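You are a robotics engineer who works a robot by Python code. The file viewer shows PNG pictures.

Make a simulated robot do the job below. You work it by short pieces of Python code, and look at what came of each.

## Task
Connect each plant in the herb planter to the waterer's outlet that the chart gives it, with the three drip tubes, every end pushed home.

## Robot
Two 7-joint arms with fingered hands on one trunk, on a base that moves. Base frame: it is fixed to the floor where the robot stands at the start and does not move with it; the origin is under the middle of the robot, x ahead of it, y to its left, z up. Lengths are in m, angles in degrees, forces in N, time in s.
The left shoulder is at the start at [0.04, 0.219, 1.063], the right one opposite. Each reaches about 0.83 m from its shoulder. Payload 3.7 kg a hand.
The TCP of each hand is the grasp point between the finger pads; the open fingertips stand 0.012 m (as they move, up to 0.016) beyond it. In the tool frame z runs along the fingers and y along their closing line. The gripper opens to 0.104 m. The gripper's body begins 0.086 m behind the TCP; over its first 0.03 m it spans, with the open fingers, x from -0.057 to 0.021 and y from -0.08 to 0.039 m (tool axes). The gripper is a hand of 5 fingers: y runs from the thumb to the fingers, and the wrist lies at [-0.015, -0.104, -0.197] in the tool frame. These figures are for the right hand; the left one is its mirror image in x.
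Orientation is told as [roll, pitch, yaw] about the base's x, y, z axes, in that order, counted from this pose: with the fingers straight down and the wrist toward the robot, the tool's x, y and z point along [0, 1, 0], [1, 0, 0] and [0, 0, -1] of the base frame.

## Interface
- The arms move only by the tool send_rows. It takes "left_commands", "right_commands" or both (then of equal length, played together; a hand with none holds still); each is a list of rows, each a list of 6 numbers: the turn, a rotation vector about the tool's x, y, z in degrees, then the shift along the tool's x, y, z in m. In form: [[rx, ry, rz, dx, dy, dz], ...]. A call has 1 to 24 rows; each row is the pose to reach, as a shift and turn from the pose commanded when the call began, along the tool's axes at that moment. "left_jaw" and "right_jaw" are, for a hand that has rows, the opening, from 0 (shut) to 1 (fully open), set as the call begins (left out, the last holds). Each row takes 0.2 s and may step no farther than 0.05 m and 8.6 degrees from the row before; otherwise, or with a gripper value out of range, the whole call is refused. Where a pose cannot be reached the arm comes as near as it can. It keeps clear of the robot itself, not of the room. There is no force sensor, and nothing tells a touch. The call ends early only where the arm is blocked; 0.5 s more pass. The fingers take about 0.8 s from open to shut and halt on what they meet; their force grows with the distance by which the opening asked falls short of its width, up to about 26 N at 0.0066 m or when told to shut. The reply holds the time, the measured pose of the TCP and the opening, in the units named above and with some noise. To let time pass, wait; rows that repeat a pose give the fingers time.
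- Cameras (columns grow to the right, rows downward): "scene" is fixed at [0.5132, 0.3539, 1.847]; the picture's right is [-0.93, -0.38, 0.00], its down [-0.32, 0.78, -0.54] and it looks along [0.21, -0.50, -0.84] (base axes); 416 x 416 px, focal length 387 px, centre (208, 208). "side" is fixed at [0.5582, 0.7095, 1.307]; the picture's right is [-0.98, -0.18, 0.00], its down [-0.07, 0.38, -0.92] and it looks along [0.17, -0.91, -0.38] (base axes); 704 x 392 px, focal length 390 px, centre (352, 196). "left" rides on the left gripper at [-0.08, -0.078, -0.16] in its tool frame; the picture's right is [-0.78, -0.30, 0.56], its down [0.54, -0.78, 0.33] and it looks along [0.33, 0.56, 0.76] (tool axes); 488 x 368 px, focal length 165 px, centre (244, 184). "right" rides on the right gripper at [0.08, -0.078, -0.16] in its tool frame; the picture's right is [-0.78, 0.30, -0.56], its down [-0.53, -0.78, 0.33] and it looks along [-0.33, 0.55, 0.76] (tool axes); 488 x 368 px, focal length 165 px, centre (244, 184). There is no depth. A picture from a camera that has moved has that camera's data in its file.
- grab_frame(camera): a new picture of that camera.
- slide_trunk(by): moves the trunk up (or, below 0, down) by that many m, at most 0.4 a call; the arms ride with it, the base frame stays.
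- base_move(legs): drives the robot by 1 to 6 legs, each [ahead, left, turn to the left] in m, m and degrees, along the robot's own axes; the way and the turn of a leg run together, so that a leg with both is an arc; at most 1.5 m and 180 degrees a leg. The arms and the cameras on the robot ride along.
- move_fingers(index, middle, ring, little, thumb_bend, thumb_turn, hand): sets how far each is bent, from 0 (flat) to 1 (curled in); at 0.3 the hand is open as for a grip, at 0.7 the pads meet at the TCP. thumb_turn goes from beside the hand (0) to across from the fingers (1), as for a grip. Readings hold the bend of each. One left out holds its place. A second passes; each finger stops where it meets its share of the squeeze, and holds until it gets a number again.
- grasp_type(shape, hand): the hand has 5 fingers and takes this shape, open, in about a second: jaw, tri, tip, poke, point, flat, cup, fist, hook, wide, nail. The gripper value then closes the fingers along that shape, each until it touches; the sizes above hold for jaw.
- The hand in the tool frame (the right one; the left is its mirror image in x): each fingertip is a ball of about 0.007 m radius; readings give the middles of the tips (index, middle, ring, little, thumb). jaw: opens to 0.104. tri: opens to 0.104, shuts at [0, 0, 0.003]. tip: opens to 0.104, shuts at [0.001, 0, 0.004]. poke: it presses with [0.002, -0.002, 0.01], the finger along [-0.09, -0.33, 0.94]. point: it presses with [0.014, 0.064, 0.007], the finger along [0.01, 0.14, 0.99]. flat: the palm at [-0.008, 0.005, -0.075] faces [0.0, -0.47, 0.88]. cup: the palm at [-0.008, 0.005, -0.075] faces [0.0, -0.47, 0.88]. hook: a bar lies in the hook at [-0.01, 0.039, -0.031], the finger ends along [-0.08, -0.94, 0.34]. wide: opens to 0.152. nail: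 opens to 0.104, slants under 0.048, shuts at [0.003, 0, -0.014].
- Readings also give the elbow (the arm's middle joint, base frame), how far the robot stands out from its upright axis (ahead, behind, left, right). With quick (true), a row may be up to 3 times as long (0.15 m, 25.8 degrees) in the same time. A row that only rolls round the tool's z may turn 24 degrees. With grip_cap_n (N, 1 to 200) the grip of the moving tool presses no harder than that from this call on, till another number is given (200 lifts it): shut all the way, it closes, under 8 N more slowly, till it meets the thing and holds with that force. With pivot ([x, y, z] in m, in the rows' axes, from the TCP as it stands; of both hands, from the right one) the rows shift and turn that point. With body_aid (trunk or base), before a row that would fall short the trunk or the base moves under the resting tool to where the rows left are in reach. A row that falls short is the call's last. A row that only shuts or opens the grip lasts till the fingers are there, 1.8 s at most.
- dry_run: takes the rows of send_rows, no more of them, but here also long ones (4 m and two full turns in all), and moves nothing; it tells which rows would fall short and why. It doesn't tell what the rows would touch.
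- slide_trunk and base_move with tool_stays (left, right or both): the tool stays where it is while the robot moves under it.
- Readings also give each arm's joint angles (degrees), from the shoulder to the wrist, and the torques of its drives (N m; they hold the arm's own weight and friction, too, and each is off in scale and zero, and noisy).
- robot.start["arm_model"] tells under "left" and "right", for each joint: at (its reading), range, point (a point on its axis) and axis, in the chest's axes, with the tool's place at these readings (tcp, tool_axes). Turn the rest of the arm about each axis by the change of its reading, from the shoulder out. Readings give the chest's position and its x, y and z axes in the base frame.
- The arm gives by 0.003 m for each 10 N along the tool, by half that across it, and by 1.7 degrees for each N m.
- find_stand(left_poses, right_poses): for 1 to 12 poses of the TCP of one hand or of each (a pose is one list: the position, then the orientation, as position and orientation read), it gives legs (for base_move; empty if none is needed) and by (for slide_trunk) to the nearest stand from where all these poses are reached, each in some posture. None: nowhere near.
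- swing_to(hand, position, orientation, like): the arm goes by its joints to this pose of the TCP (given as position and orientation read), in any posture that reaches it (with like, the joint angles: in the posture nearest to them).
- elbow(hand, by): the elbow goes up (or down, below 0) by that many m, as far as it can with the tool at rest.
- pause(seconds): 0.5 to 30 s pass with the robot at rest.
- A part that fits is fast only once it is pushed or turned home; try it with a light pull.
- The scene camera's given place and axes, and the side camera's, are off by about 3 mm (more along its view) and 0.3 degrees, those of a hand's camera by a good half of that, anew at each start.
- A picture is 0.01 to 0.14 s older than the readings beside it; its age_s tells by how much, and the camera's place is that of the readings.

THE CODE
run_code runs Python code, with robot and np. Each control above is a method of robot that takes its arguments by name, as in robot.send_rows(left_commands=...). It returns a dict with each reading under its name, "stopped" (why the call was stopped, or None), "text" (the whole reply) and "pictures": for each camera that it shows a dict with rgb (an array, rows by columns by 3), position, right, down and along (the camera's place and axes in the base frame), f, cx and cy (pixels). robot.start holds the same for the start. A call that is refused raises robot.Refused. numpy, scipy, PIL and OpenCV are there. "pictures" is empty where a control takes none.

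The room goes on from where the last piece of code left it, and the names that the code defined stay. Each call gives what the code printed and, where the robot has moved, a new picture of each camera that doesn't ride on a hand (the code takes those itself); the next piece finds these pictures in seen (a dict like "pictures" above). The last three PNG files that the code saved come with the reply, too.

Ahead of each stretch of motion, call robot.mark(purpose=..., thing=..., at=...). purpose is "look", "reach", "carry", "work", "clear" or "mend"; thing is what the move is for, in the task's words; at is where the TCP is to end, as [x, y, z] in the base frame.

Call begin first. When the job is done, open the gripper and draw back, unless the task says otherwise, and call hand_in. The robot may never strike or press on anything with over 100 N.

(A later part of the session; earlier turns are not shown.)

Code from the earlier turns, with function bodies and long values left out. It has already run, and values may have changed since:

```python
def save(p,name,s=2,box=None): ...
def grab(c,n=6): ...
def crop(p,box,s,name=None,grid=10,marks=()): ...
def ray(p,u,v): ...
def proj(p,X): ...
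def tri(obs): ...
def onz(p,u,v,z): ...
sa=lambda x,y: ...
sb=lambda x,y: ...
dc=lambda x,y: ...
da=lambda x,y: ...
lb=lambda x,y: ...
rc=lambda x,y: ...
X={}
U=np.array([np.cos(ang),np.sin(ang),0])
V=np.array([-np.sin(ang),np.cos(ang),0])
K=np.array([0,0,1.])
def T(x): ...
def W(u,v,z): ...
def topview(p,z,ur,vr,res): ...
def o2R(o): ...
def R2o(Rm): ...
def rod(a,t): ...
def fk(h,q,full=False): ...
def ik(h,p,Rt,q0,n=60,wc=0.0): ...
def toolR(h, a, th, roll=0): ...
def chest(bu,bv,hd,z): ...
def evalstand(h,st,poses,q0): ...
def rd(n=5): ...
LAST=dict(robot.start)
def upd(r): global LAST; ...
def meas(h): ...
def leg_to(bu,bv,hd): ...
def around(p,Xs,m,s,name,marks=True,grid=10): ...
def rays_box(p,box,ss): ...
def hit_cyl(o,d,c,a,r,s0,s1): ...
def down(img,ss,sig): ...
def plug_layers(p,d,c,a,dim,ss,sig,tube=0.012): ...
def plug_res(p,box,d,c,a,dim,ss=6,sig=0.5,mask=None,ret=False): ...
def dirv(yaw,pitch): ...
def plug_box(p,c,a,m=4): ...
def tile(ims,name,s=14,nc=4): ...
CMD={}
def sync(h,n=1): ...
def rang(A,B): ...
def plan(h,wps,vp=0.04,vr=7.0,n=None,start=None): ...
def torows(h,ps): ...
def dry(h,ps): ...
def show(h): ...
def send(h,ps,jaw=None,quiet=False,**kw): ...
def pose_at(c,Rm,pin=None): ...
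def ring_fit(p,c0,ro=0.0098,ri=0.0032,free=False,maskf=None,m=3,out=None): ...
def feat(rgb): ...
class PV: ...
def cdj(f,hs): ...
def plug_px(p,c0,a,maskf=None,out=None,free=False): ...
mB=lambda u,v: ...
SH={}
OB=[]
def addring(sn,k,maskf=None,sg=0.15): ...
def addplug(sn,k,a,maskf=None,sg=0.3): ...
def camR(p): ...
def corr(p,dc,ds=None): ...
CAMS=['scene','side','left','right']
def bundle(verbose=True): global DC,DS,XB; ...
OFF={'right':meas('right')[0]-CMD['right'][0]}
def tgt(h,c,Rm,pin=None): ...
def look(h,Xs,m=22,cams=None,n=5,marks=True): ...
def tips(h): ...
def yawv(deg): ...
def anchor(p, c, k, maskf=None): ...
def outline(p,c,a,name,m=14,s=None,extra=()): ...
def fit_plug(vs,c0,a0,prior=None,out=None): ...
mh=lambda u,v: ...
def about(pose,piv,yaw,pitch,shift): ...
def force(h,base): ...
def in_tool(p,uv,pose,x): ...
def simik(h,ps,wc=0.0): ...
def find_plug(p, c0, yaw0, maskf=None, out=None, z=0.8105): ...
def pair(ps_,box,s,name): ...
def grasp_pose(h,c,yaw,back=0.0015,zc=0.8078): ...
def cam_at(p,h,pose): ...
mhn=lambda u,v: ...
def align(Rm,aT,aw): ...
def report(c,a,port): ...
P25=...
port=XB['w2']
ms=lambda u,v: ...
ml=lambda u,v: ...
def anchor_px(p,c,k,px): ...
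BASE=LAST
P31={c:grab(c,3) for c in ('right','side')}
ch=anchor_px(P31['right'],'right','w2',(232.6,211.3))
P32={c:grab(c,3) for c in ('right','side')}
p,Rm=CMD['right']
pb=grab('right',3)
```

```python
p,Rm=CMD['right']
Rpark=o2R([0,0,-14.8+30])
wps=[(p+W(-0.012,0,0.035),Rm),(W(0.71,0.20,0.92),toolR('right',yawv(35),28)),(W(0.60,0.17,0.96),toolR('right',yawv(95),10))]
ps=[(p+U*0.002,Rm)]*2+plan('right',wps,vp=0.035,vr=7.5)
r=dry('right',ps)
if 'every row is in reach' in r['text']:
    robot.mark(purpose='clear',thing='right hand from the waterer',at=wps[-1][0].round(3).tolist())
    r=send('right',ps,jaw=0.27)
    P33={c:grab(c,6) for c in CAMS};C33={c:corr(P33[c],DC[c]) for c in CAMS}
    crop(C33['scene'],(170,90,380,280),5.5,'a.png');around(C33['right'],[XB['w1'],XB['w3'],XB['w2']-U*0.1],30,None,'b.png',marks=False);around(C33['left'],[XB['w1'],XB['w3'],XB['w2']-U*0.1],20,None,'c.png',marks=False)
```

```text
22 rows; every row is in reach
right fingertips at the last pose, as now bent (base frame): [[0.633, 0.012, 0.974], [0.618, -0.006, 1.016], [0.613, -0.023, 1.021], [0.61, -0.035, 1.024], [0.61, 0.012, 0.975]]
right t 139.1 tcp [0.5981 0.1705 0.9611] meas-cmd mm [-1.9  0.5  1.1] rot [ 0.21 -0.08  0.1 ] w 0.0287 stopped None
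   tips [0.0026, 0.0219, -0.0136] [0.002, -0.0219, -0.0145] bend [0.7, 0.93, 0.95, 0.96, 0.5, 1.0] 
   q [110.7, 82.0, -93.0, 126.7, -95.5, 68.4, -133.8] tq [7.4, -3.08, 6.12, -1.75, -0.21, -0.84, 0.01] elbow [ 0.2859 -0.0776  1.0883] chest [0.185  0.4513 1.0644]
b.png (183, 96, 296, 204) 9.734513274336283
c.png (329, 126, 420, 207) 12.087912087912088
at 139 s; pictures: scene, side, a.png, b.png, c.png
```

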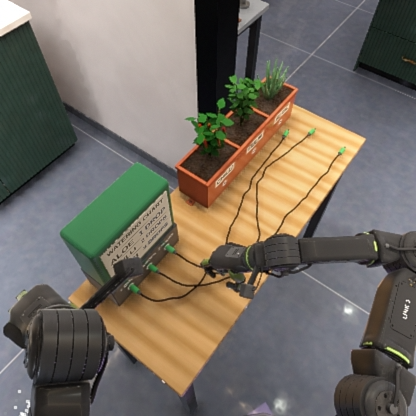

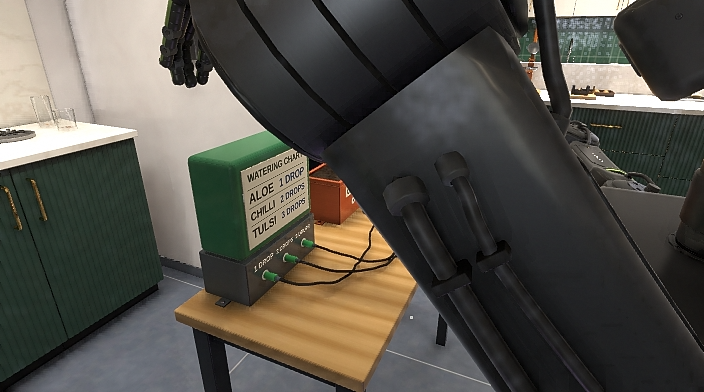

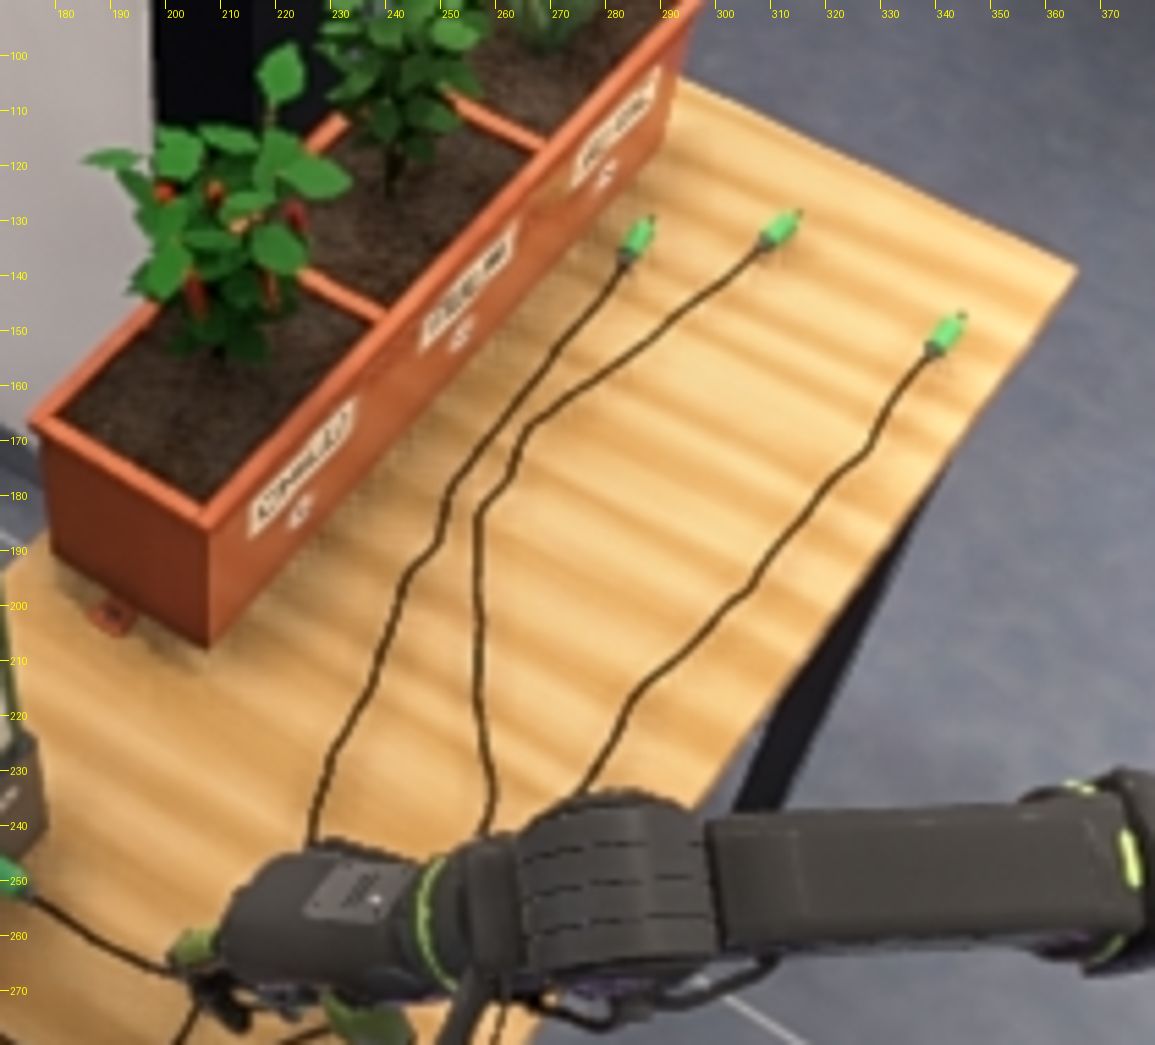

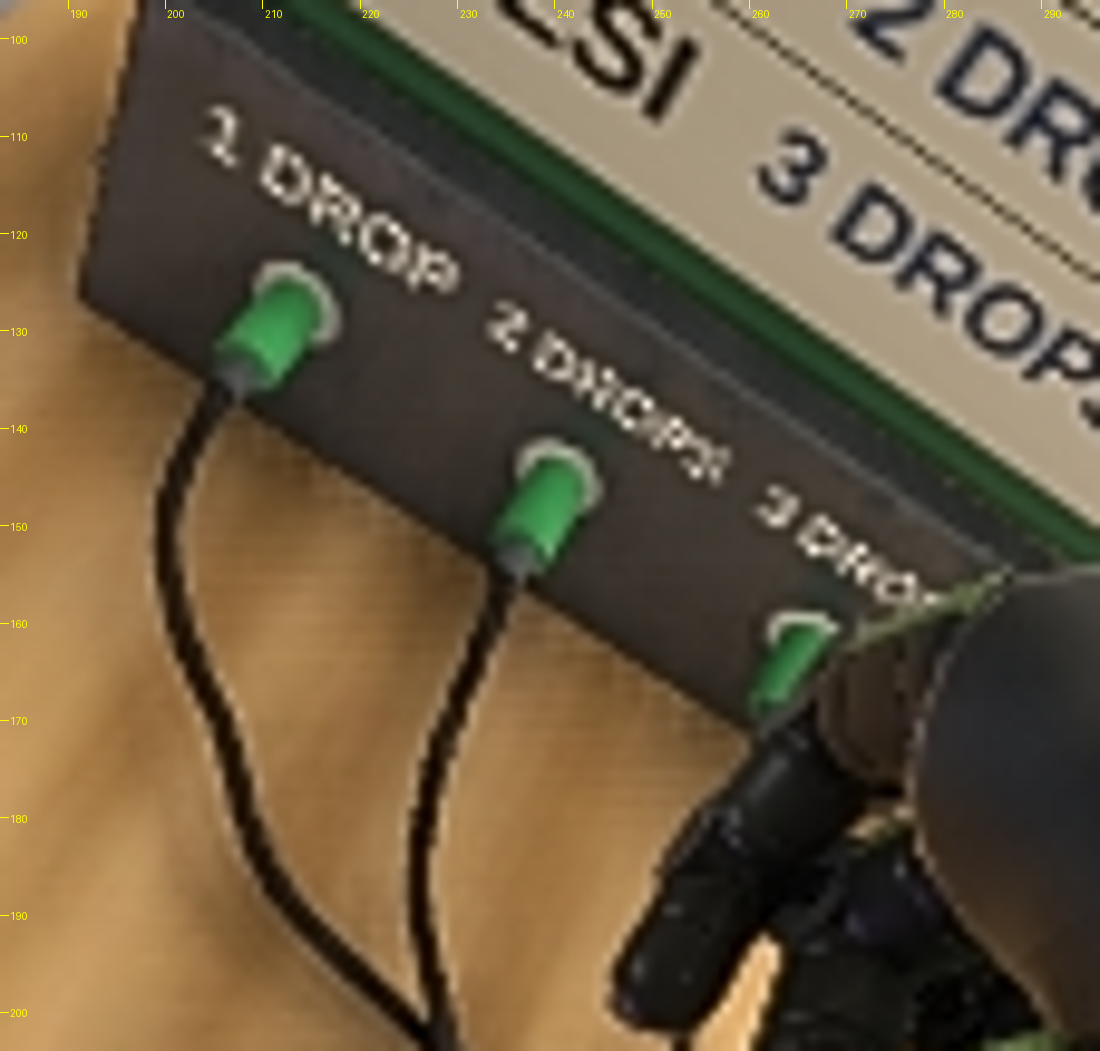

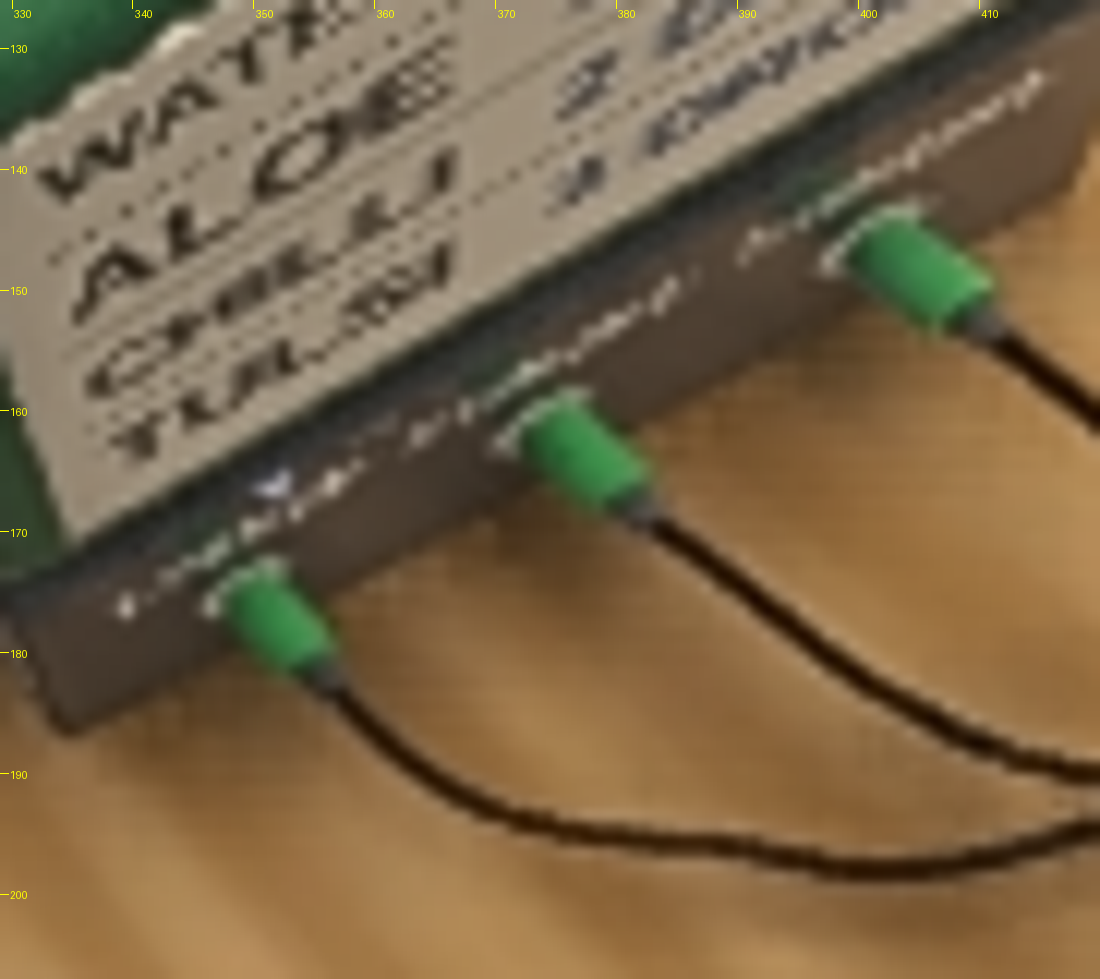

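```python
PL={}
for k,(px,py),y0 in (('A',(638,238),-80),('B',(779,230),-100),('C',(946,333),-90)):
    c0=onz(C33['scene'],170+px/5.5,90+py/5.5,0.8105);c,y,e=find_plug(C33['scene'],c0,y0);PL[k]=(c,y);print(k,T(c),round(y,1),round(e,1))
S25=corr(P25['side'],DC['side']);pose25=(W(0.5863,0.359,0.8238),toolR('right',yawv(90.25),33))
for nm,uv,x in [('tip',(338.5,328),0.002),('DIP',(330.2,322.3),0.010),('PIP',(325.7,307.5),0.012),('thumb IP',(374.2,335),0.012),('mid DIP',(352,319),-0.002)]: print(nm,in_tool(S25,uv,pose25,x))
def lp(u,v,z,y,th=33): return (W(u,v,z),toolR('left',yawv(y),th))
posesL=[lp(0.567,-0.53,0.9,-90),lp(0.567,-0.53,0.795,-90),lp(0.63,-0.45,0.835,-55),lp(0.70,-0.32,0.835,-28),lp(0.805,-0.148,0.833,2),lp(0.72,-0.35,0.87,-45),lp(0.69,-0.555,0.795,-100),lp(0.71,-0.45,0.835,-50),lp(0.805,-0.318,0.833,2),lp(0.73,-0.41,0.87,-45),lp(0.73,-0.49,0.795,-80),lp(0.74,-0.5,0.83,-45),lp(0.805,-0.487,0.833,5)]
for st in [(0.19,-0.55,0,1.06),(0.19,-0.62,0,1.06),(0.19,-0.70,0,1.06),(0.19,-0.62,10,1.06),(0.19,-0.70,10,1.06),(0.19,-0.62,0,1.0),(0.19,-0.62,0,1.12)]:
    o=evalstand('left',st,posesL,[90,60,-110,120,-140,45,-70])
    print(st,'maxerr',round(max(x[1] for x in o),4),'margin',round(min(x[2] for x in o),1))
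    for i in (1,4,6,8,10,12): print('   ',np.round(o[i][0]),o[i][3])
    print('   ',robot.find_stand(left_poses=[np.r_[p,R2o(Rm)].round(4).tolist() for p,Rm in (posesL[i] for i in (1,4,6,8,10,12))])['text']) if st[1]==-0.55 else None
```

```text
A [ 0.7793 -0.4864  0.8105] -82.1 9.9
B [ 0.7115 -0.549   0.8105] -98.0 7.8
C [ 0.5813 -0.5325  0.8105] -89.6 9.6
tip [ 0.002   0.0211 -0.0146]
DIP [ 0.01    0.0354 -0.021 ]
PIP [ 0.012   0.0492 -0.0429]
thumb IP [ 0.012  -0.0466 -0.0237]
mid DIP [-0.002   0.002  -0.0351]
(0.19, -0.55, 0, 1.06) maxerr 0.0 margin 4.0
    [  53.   44.  -77.  135. -156.   68.  -78.] [ 0.423  -0.1212  0.9185]
    [  94.   49. -109.   87. -135.   82.  -29.] [ 0.4515 -0.1024  1.068 ]
    [  71.   37.  -87.  105. -131.   43.  -99.] [ 0.4813 -0.1551  0.9765]
    [  99.   25. -117.   85. -123.   91.  -12.] [ 0.5214 -0.2108  1.0976]
    [  70.   42.  -85.  107. -143.   52.  -80.] [ 0.4652 -0.1338  0.9764]
    [  96.   -4. -117.   62. -111.   97.   -8.] [ 0.543  -0.3691  1.0857]
    legs: [[0.075, -0.825, 0.0], [0.0, 0.0, -30.0]]
by: 0.0
(0.19, -0.62, 0, 1.06) maxerr 0.0 margin 1.3
    [  40.   58.  -62.  138. -149.   59.  -90.] [ 0.3532 -0.1389  0.9266]
    [  90.   56. -104.   82. -137.   76.  -38.] [ 0.4241 -0.1483  1.0562]
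    [  71.   48.  -86.  107. -122.   38. -110.] [ 0.4448 -0.1774  0.9878]
    [  97.   36. -114.   88. -129.   88.  -18.] [ 0.4953 -0.2279  1.0862]
    [  66.   52.  -80.  108. -137.   46.  -90.] [ 0.4236 -0.1618  0.9779]
    [  99.    8. -118.   74. -113.   94.   -6.] [ 0.5433 -0.3749  1.0991]
(0.19, -0.7, 0, 1.06) maxerr 0.0 margin 3.3
    [  42.   77.  -65.  136. -139.   40.  -97.] [ 0.2945 -0.174   0.9992]
    [  86.   60.  -97.   73. -138.   67.  -49.] [ 0.4035 -0.214   1.0447]
    [  71.   59.  -87.  106. -106.   33. -129.] [ 0.4005 -0.2176  1.0036]
    [  94.   47. -109.   88. -134.   84.  -27.] [ 0.4599 -0.261   1.0697]
    [  66.   62.  -80.  105. -125.   37. -104.] [ 0.3811 -0.2073  0.9971]
    [  99.   20. -118.   82. -119.   92.   -9.] [ 0.5297 -0.385   1.0999]
(0.19, -0.62, 10, 1.06) maxerr 0.0 margin 9.4
    [  52.   47.  -72.  130. -144.   57.  -95.] [ 0.3338 -0.148   0.9225]
    [  92.   38. -108.   70. -133.   71.  -40.] [ 0.4169 -0.1733  1.063 ]
    [  78.   34.  -94.   98. -114.   34. -116.] [ 0.4273 -0.1928  1.0015]
    [  96.   20. -114.   76. -126.   83.  -22.] [ 0.4724 -0.2524  1.085 ]
    [  73.   38.  -87.   98. -132.   43.  -95.] [ 0.4074 -0.1767  0.9846]
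    [  95.   -6. -115.   59. -116.   92.  -15.] [ 0.5071 -0.3937  1.0782]
(0.19, -0.7, 10, 1.06) maxerr 0.0 margin 11.0
    [  54.   62.  -72.  129. -132.   44. -106.] [ 0.2759 -0.1841  0.9675]
    [  89.   41. -104.   60. -132.   62.  -51.] [ 0.4025 -0.2396  1.0528]
    [  76.   44.  -90.   97.  -99.   33. -137.] [ 0.3859 -0.2329  1.0002]
    [  94.   30. -111.   76. -131.   78.  -30.] [ 0.445  -0.2867  1.0747]
    [  74.   47.  -88.   96. -119.   36. -109.] [ 0.3706 -0.2215  0.999 ]
    [  96.    6. -116.   69. -119.   89.  -16.] [ 0.4987 -0.4061  1.0879]
(0.19, -0.62, 0, 1.0) maxerr 0.0 margin 2.3
    [  62.   62.  -72.  142. -138.   61.  -84.] [ 0.3805 -0.1293  0.9275]
    [  98.   56. -103.   84. -133.   80.  -43.] [ 0.419  -0.1452  1.0209]
    [  80.   49.  -86.  110. -114.   43. -110.] [ 0.4485 -0.1725  0.9622]
    [ 105.   37. -114.   90. -123.   91.  -22.] [ 0.4877 -0.2247  1.0603]
    [  78.   53.  -84.  111. -128.   50.  -91.] [ 0.4293 -0.156   0.9588]
    [ 106.    8. -118.   75. -107.   96.  -10.] [ 0.5351 -0.3725  1.0807]
(0.19, -0.62, 0, 1.12) maxerr 0.0107 margin 0.0
    [  17.   50.  -47.  131. -155.   56. -103.] [ 0.3055 -0.1642  0.9202]
    [  84.   53. -105.   78. -141.   70.  -33.] [ 0.4323 -0.1565  1.0919]
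    [  62.   46.  -85.  102. -128.   34. -112.] [ 0.4382 -0.1866  1.0107]
    [  90.   34. -115.   84. -133.   85.  -14.] [ 0.5014 -0.236   1.1114]
    [  54.   49.  -74.  103. -144.   43.  -93.] [ 0.4123 -0.1734  0.9921]
    [  91.    6. -118.   69. -119.   92.   -4.] [ 0.546  -0.3811  1.1144]
at 139 s; pictures: scene, side
```

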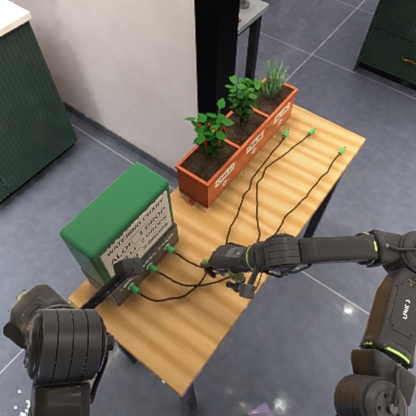

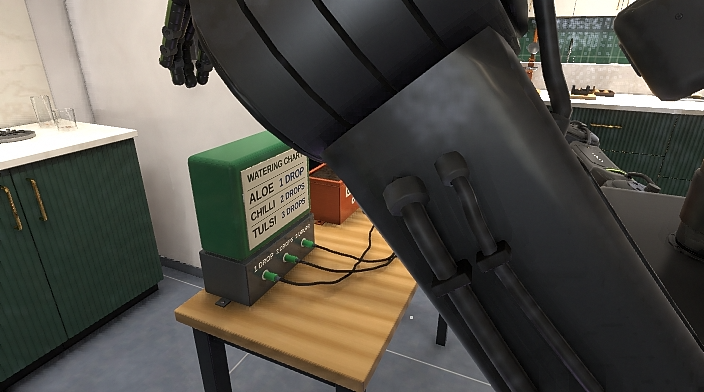

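```python
lg=leg_to(0.18,-0.665,8);print(lg)
robot.mark(purpose='reach',thing='front drip tube, planter end',at=PL['C'][0].round(3).tolist())
r=upd(robot.base_move(legs=[lg]));print(r['stopped'],T(r['chest position']),r['robot x, y, heading'])
r=upd(robot.grasp_type(shape='nail',hand='left'))
sync('left',2);sync('right',2);show('left');show('right')
P34={c:grab(c,6) for c in CAMS};C34={c:corr(P34[c],DC[c]) for c in CAMS}
pts=[XB['tulsi'],XB['aloe']]+[PL[k][0] for k in 'ABC']
around(C34['left'],pts,25,None,'a.png');around(C34['right'],pts[1:],25,None,'b.png');around(C34['side'],pts+[XB['chilli']],15,None,'c.png')
```

```text
[-0.086, -1.111, 7.7]
None [ 0.1919 -0.6585  1.0647] [0.0133, -0.6825, -5.8]
left t 146.5 tcp [ 0.6742 -0.5661  1.2566] meas-cmd mm [-0.4 -1.  -0.7] rot [ 0.05  0.01 -0.  ] w 0.1017 stopped None
   tips [0.0001, 0.0565, 0.0032] [0.0004, -0.0585, 0.0027] bend [0.31, 0.9, 0.92, 0.92, 0.3, 0.97] 
   q [141.9, 7.3, -97.3, 57.2, -74.7, 93.6, -130.4] tq [8.42, 1.7, 4.57, -3.26, -0.48, -0.35, -0.12] elbow [ 0.3878 -0.3823  1.3133] chest [ 0.1915 -0.6598  1.0647]
right t 146.5 tcp [ 0.6425 -0.8709  0.9593] meas-cmd mm [-0.5 -0.1 -1. ] rot [ 0.05  0.01 -0.05] w 0.0287 stopped None
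   tips [0.0026, 0.0219, -0.0136] [0.002, -0.0219, -0.0145] bend [0.7, 0.93, 0.95, 0.96, 0.5, 1.0] 
   q [110.7, 82.0, -93.0, 126.7, -95.5, 68.5, -133.7] tq [7.6, -3.19, 6.03, -1.47, -0.3, -0.75, 0.05] elbow [ 0.3751 -1.1683  1.0887] chest [ 0.1915 -0.6598  1.0647]
a.png (220, 181, 347, 298) 8.661417322834646
b.png (0, 35, 149, 160) 7.382550335570469
c.png (338, 152, 470, 215) 8.333333333333334
at 146 s; pictures: scene, side, a.png, b.png, c.png
```

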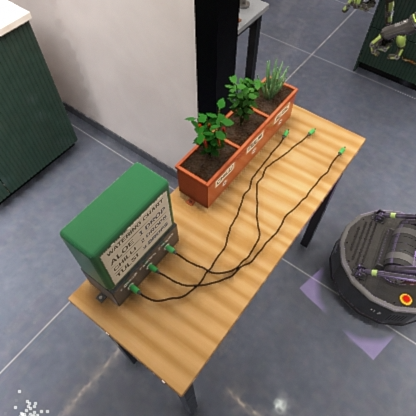

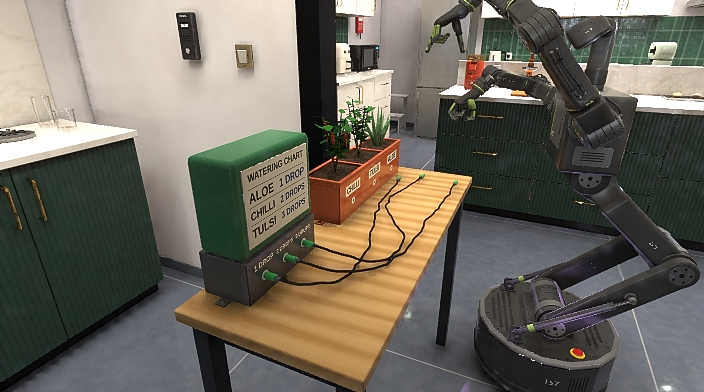

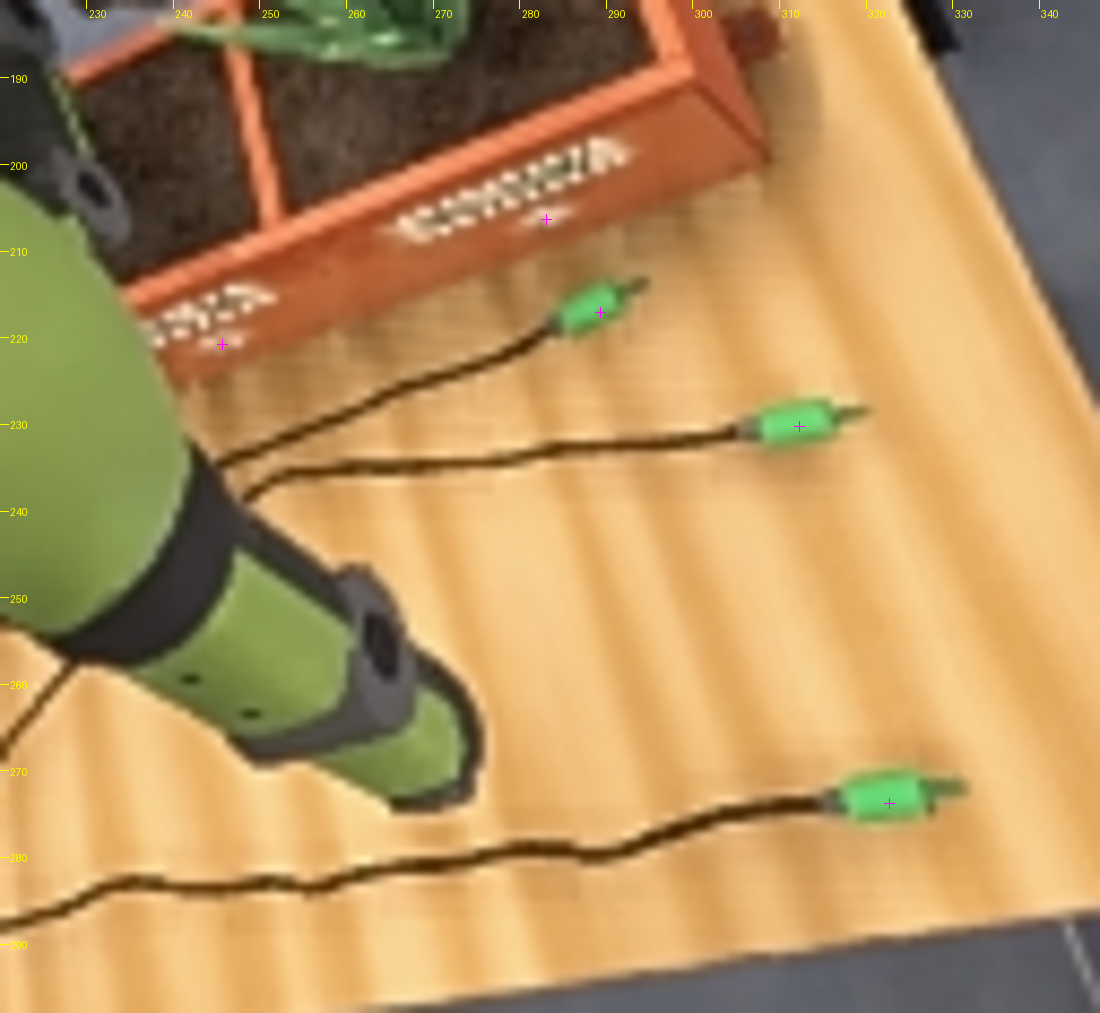

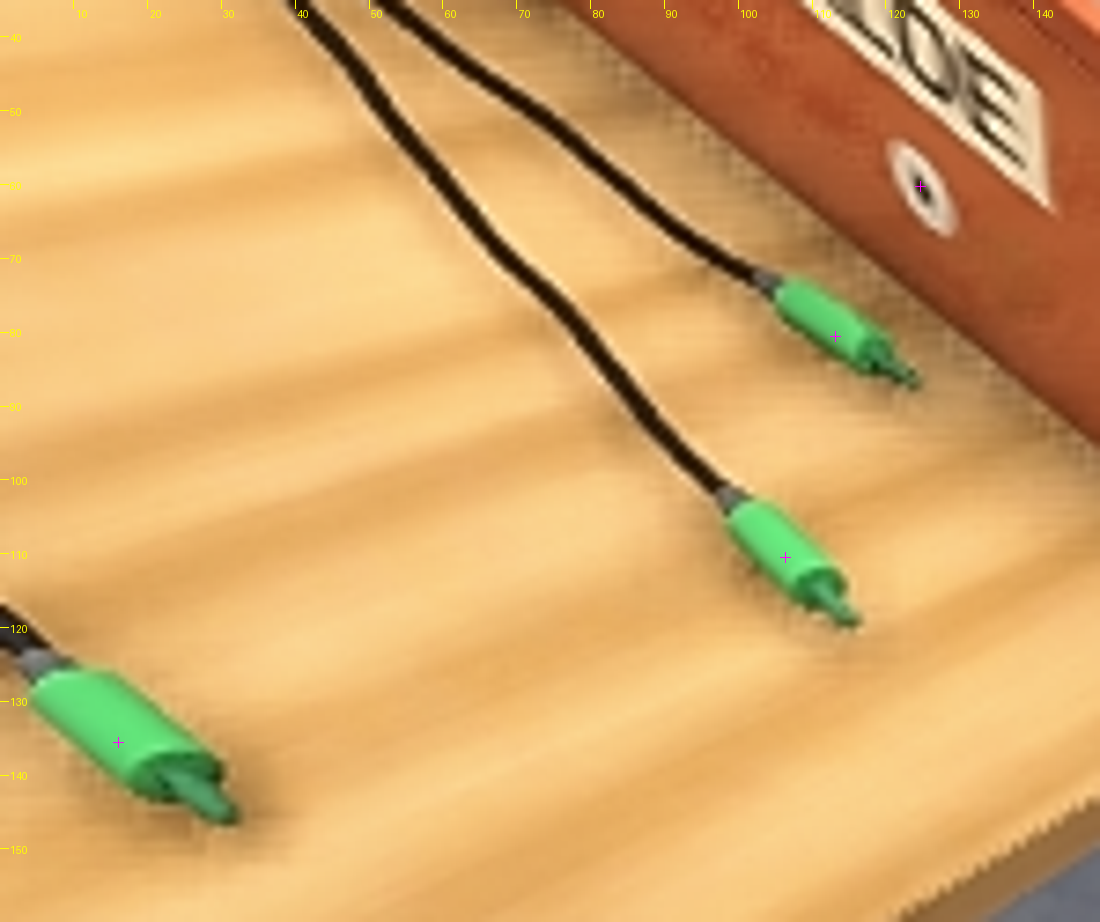

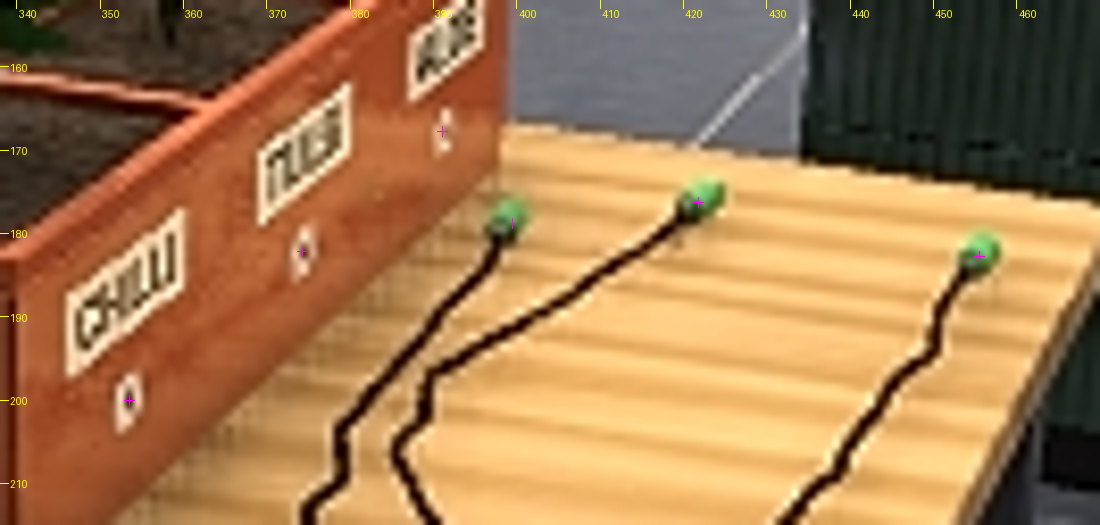

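```python
for c in CAMS: SH[c+'34']=(c,P34[c])
for k in 'ABC':
    X[k+'2']=PL[k][0].copy()
    for c in CAMS:
        if c=='side': continue
        p=C34[c];px,x,e=plug_px(p,X[k+'2'],yawv(PL[k][1]),maskf=None) if proj(p,X[k+'2'])[0]>25 else (None,None,None)
        if px is not None: OB.append((c+'34',k+'2',px,0.3));print(k,c,px.round(1),'yaw',round(PL[k][1]+np.degrees(x[2]*0.03),1),round(e,1))
for c,k in (('right','aloe'),('left','aloe'),('left','tulsi'),('side','aloe'),('side','tulsi'),('side','chilli')):
    px,x,e=ring_fit(C34[c],XB[k],0.011,0.0037,maskf=(lambda u,v,q=proj(C34[c],XB[k]):(v-q[1])>-1.9-(u-q[0])*0.38) if c=='left' else None);print(c,k,px.round(2),x.round(1),round(e,1))
    if c!='side': OB.append((c+'34',k,px,0.2 if c=='right' else 0.4))
OB=[o for o in OB if not(o[0]=='scene0' and o[1]=='aloe') and not(o[0]=='side0' and o[1]=='C_r')]
DC0=dict(DC);XB0=dict(XB)
bundle()
crop(P34['scene'],(110,110,360,320),5,'a.png')
```

```text
A scene [285.9 134. ] yaw -80.6 7.3
A left [288.6 216.6] yaw -83.5 8.3
A right [113.7  79.8] yaw -82.2 12.3
B scene [311. 132.] yaw -101.1 5.6
B left [312.1 229.4] yaw -94.1 5.6
B right [107.  110.6] yaw -97.1 7.0
C scene [341.4 151.4] yaw -90.3 6.8
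C left [322.4 272.8] yaw -91.7 6.9
right aloe [124.97  60.68] [-0.6 -0.6] 11.8
left aloe [283.27 205.86] [-2.3  3.5] 10.4
left tulsi [245.71 220.48] [-2.1  2.8] 7.2
side aloe [391.4  167.81] [-3.2 -1. ] 12.6
side tulsi [374.47 182.23] [-1.1 -0.5] 14.3
side chilli [353.39 200.11] [0.8 0.2] 17.3
rms 1.2207169594371265
scene [ 0.02 -0.02  0.4  -0.02 -0.08 -0.19]
side [-0.47  0.19 -0.24  0.    0.08 -0.03]
left [-0.79  0.33 -1.62 -0.12  0.25 -0.04]
right [-0.01 -0.99 -0.51 -0.04  0.01  0.19]
left0 [-0.35  0.27  0.94  0.02 -0.08 -0.01]
left1 [-0.1  -0.15  0.22 -0.13  0.01 -0.01]
left34 [-0.26  0.13  0.06  0.07  0.16  0.02]
right0 [-0.16  0.06  0.26  0.07  0.05  0.01]
right1 [ 0.08 -0.16  0.14 -0.1  -0.01 -0.12]
right2 [ 0.28  0.11  0.39 -0.01 -0.04  0.02]
right34 [-0.05 -0.02 -0.09 -0.01  0.04 -0.01]
A2 [ 0.7796 -0.4865  0.8107] [1.6 1.3 1.8]
A_l [0.7783 0.2723 0.8112] [1.4 1.  1.7]
A_r [ 0.7814 -0.5886  0.8112] [2.4 2.8 1.7]
B2 [ 0.7118 -0.5497  0.8103] [1.6 1.3 2. ]
B_l [0.7168 0.3364 0.8112] [1.3 0.9 1.7]
B_r [ 0.7159 -0.5244  0.8112] [2.  3.1 1.7]
C2 [ 0.5815 -0.5326  0.8106] [1.8 1.6 2.5]
C_l [0.5852 0.3533 0.8112] [1.3 0.9 1.7]
C_r [ 0.5847 -0.5052  0.8112] [2.1 2.3 1.7]
aloe [ 0.8131 -0.4895  0.8485] [1.5 1.2 1.6]
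chilli [ 0.8109 -0.1465  0.8487] [1.4 1.1 1.6]
pl_bl [ 0.8132 -0.0611  0.8074] [1.8 1.6 2.6]
tab_fr [ 0.5388 -0.6472  0.8025] [2.1 4.6 4. ]
tulsi [ 0.812  -0.3183  0.8486] [1.4 1.1 1.6]
w1 [0.8097 0.2872 0.8486] [1.3 0.8 1.6]
w2 [0.8099 0.2122 0.8486] [1.3 0.8 1.6]
w3 [0.8101 0.1372 0.8486] [1.3 0.8 1.6]
wat_bl [0.8131 0.3394 0.8049] [1.7 1.3 2. ]
wat_br [0.8131 0.0838 0.8067] [1.8 1.4 2.3]
  outlier left1 w3 [-0.1  -1.23]
  outlier scene0 chilli [-0.33  0.63]
  outlier left0 tulsi [ 1.7  -0.38]
  outlier scene0 B_r [ 0.74 -0.96]
  outlier side0 A_r [ 0.85 -0.5 ]
  outlier side0 B_r [ 0.61 -0.75]
  outlier right1 C_r [0.84 0.49]
at 146 s; pictures: a.png
```

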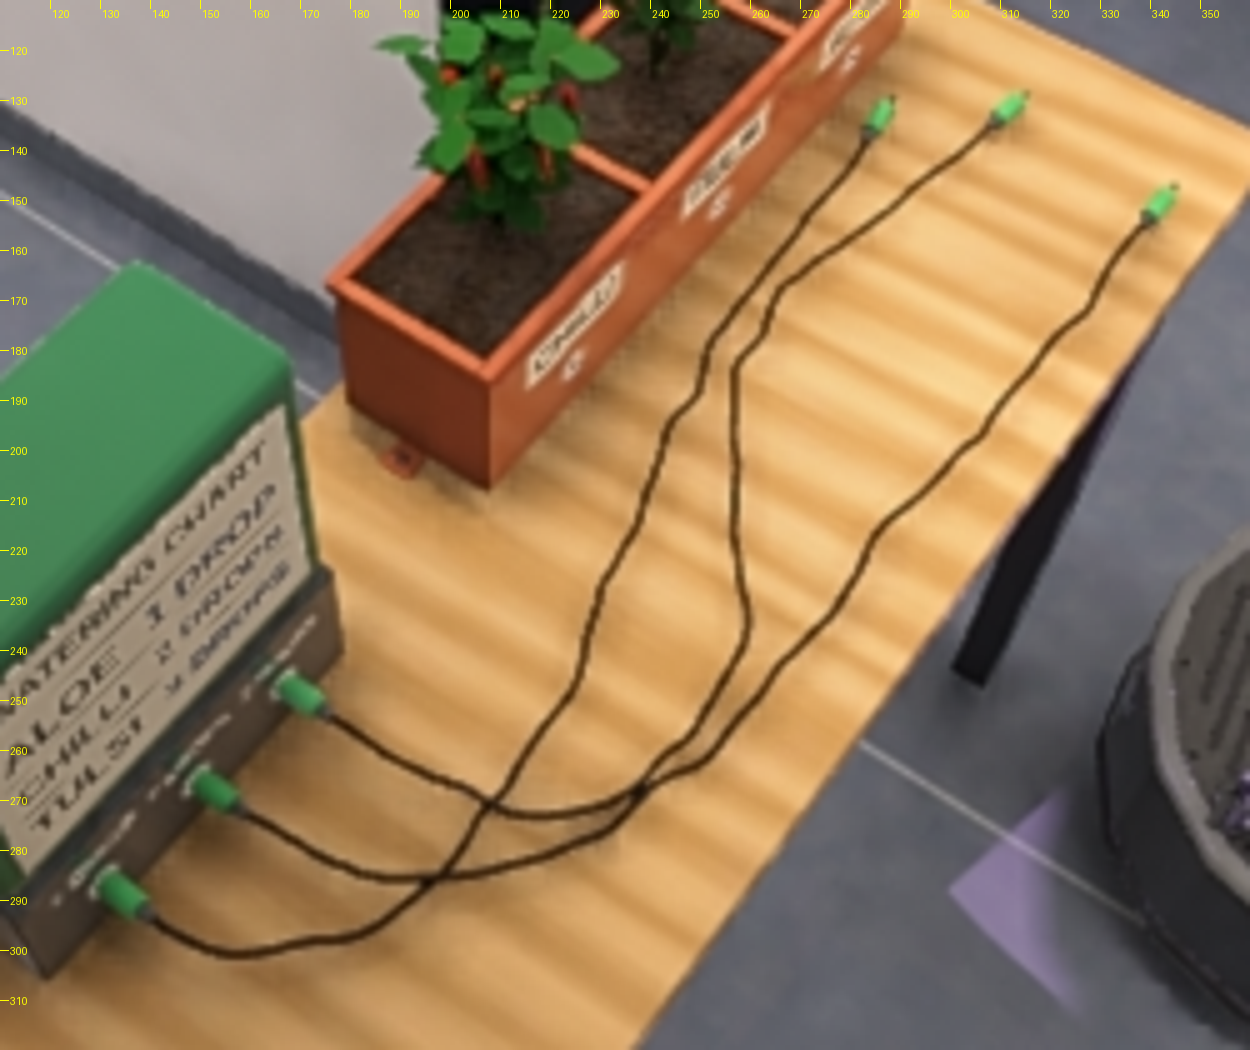

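```python
OFF['left']=np.zeros(3);MX=np.array([-1,1,1]);TH=33
cC=XB['C2'].copy();yC=-90.8
g=grasp_pose('left',cC,yC,back=0.002,zc=0.8075)
wps=[(g[0]+W(0.01,0.02,0.13),toolR('left',yawv(yC),28)),(g[0]+K*0.03,g[1])]
ps=plan('left',wps,vp=0.04,vr=7)
r=dry('left',ps)
if 'every row is in reach' in r['text']:
    robot.mark(purpose='reach',thing='front drip tube, planter end',at=g[0].round(3).tolist())
    r=send('left',ps,jaw=0.27)
    P35=look('left',tips('left')+[cC],m=28,cams=['left','side','right'])
```

```text
13 rows; every row is in reach
left fingertips at the last pose, as now bent (base frame): [[0.479, -0.685, 0.822], [0.431, -0.638, 0.855], [0.431, -0.62, 0.853], [0.433, -0.608, 0.851], [0.368, -0.654, 0.823]]
left t 150.3 tcp [ 0.5832 -0.5384  0.8275] meas-cmd mm [ 0.2 -0.9  3.5] rot [ 0.1 -0.1  0.1] w 0.0289 stopped None
   tips [-0.0021, 0.0207, -0.0136] [-0.0023, -0.0217, -0.0153] bend [0.71, 0.93, 0.95, 0.96, 0.5, 1.0] 
   q [92.6, 53.7, -111.1, 129.7, -140.5, 37.8, -77.8] tq [7.68, 0.01, 7.37, 0.61, -0.37, -0.4, -0.14] elbow [ 0.3556 -0.1613  1.0674] chest [ 0.1899 -0.6605  1.0637]
a.png (202, 158, 285, 264) 10.377358490566039
b.png (421, 146, 489, 210) 16.176470588235293
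c.png (0, 87, 50, 163) 14.473684210526315
at 150 s; pictures: scene, side, a.png, b.png, c.png
```

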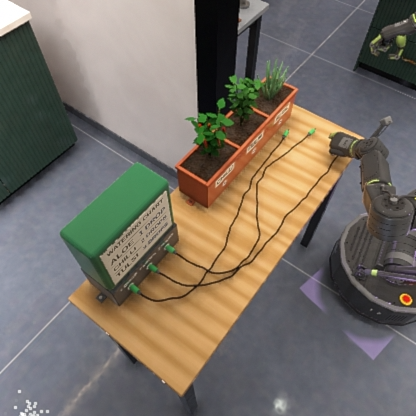

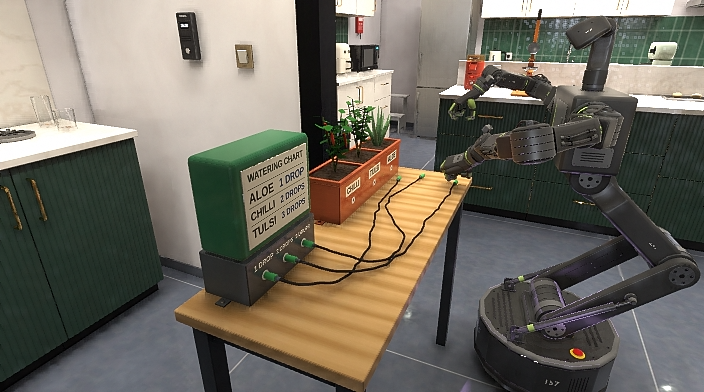

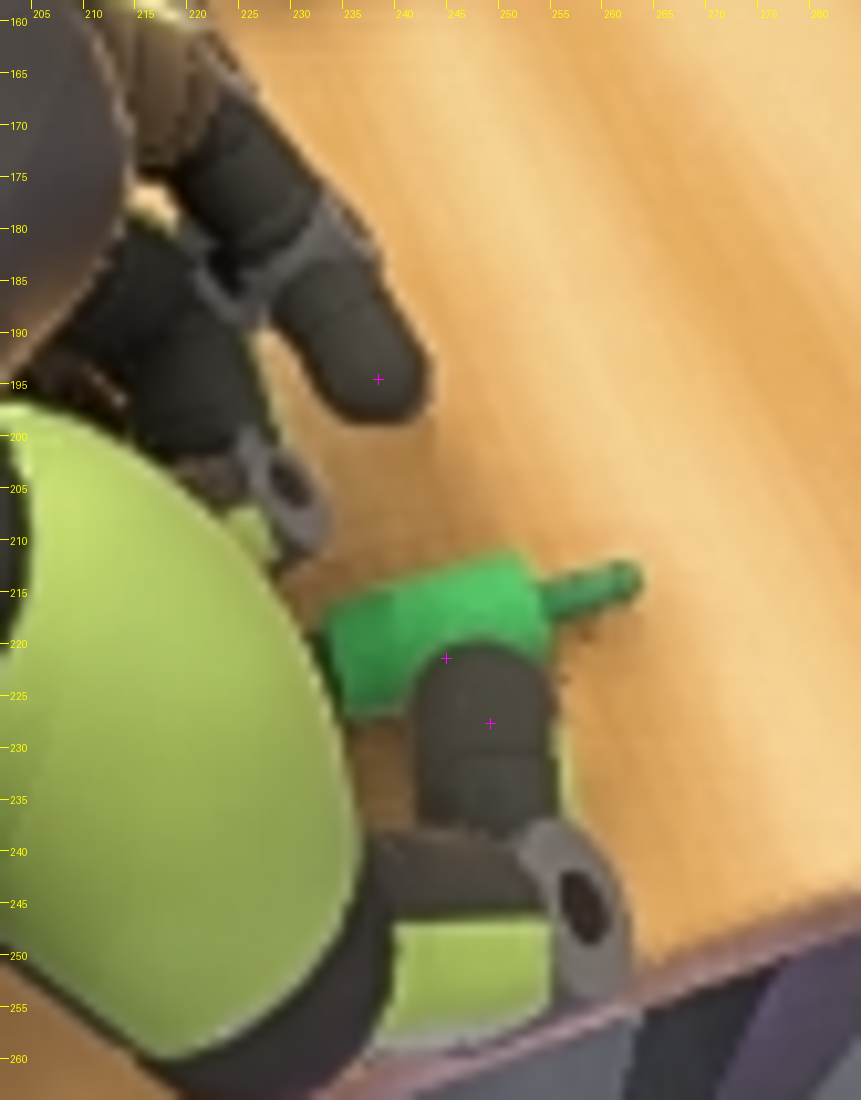

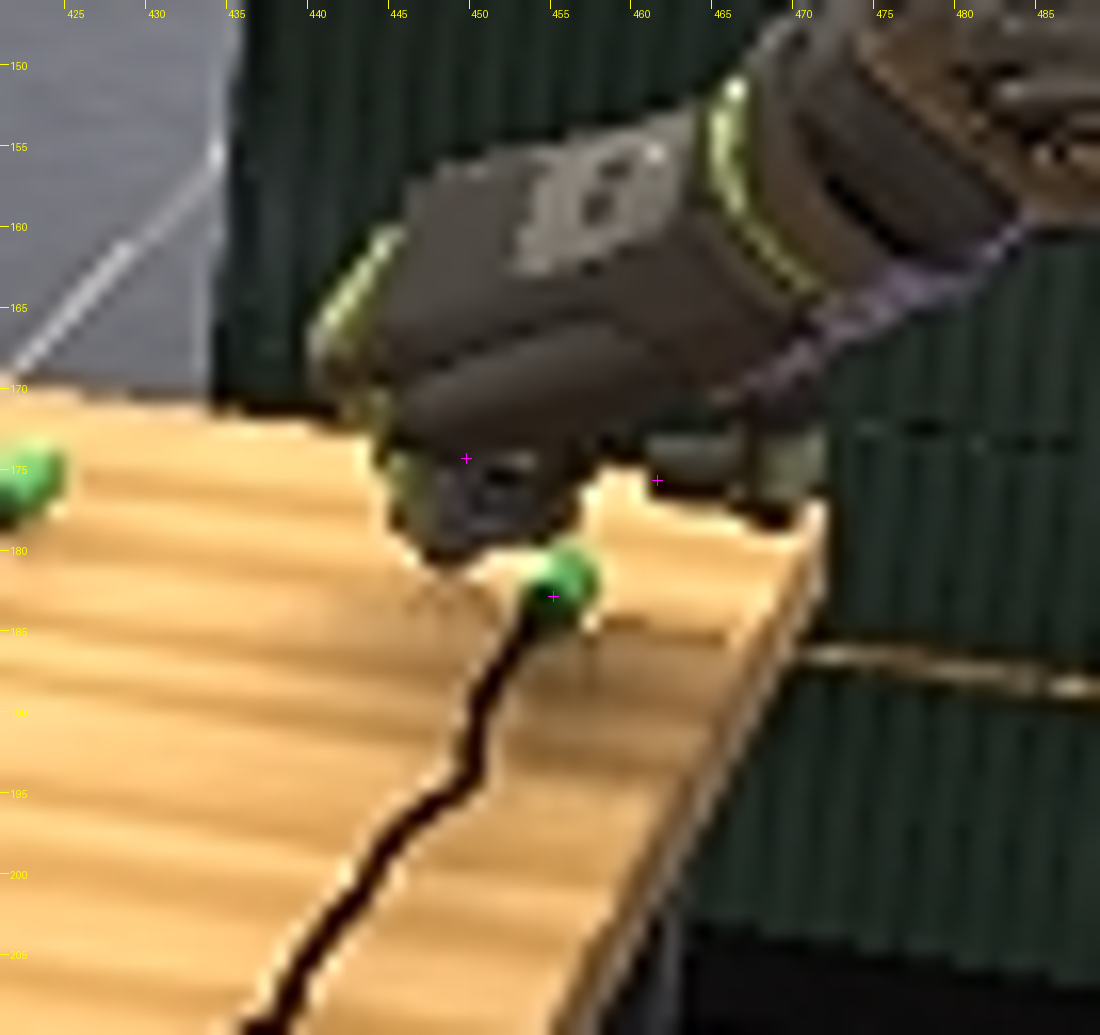

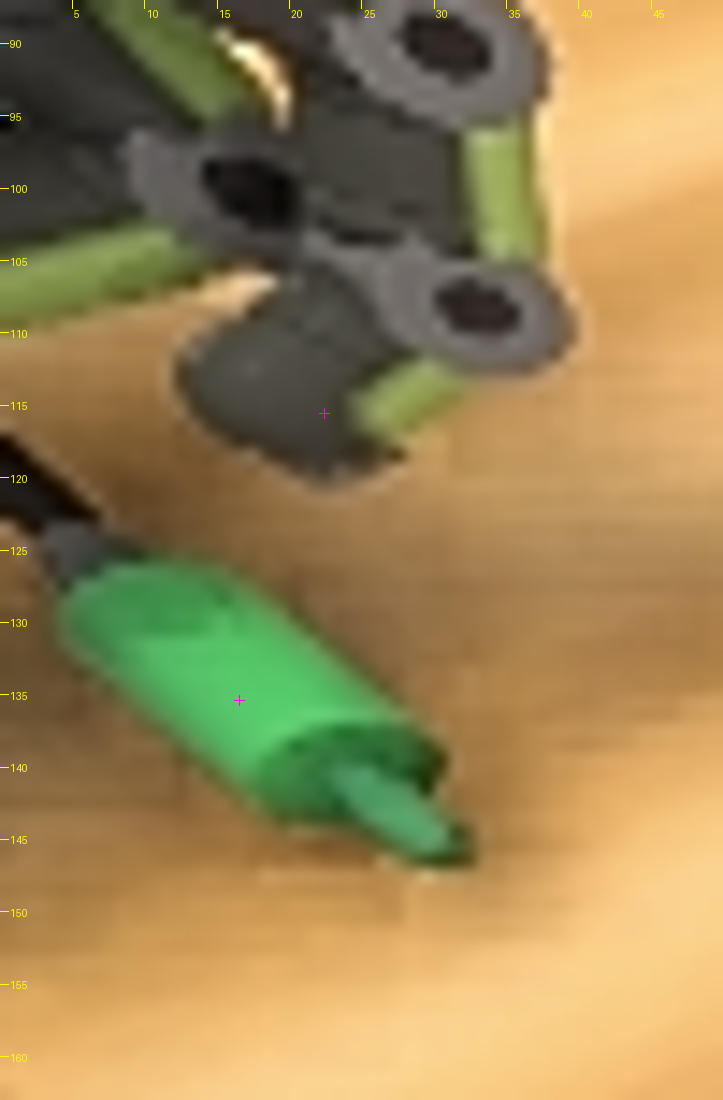

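```python
OFF['left']=W(0,-0.0005,0.0023)
g=grasp_pose('left',cC,yC,back=0.0035,zc=0.8075);BASE=LAST
r=send('left',plan('left',[g],n=4));print('force',force('left',BASE),[T(t) for t in tips('left')])
P36=look('left',tips('left')+[cC],m=22,cams=['left','right'])
```

```text
left t 151.4 tcp [ 0.5815 -0.5353  0.7965] meas-cmd mm [-1.4  0.2  4.8] rot [ 0.09 -0.4  -0.1 ] w 0.0289 stopped None
   tips [-0.0021, 0.0207, -0.0136] [-0.0023, -0.0217, -0.0153] bend [0.71, 0.94, 0.95, 0.96, 0.5, 1.0] 
   q [86.3, 53.4, -110.7, 127.7, -147.6, 36.6, -76.3] tq [5.89, -0.16, 4.13, 0.48, 0.05, 0.07, -0.22] elbow [ 0.3545 -0.1625  1.0442] chest [ 0.1908 -0.6591  1.0649]
force [-0.9 -0.8 -6.5] [array([ 0.6022, -0.53  ,  0.8092]), array([ 0.5598, -0.5286,  0.8104])]
a.png (208, 167, 275, 258) 12.087912087912088
b.png (0, 106, 53, 162) 19.642857142857142
at 152 s; pictures: scene, side, a.png, b.png
```

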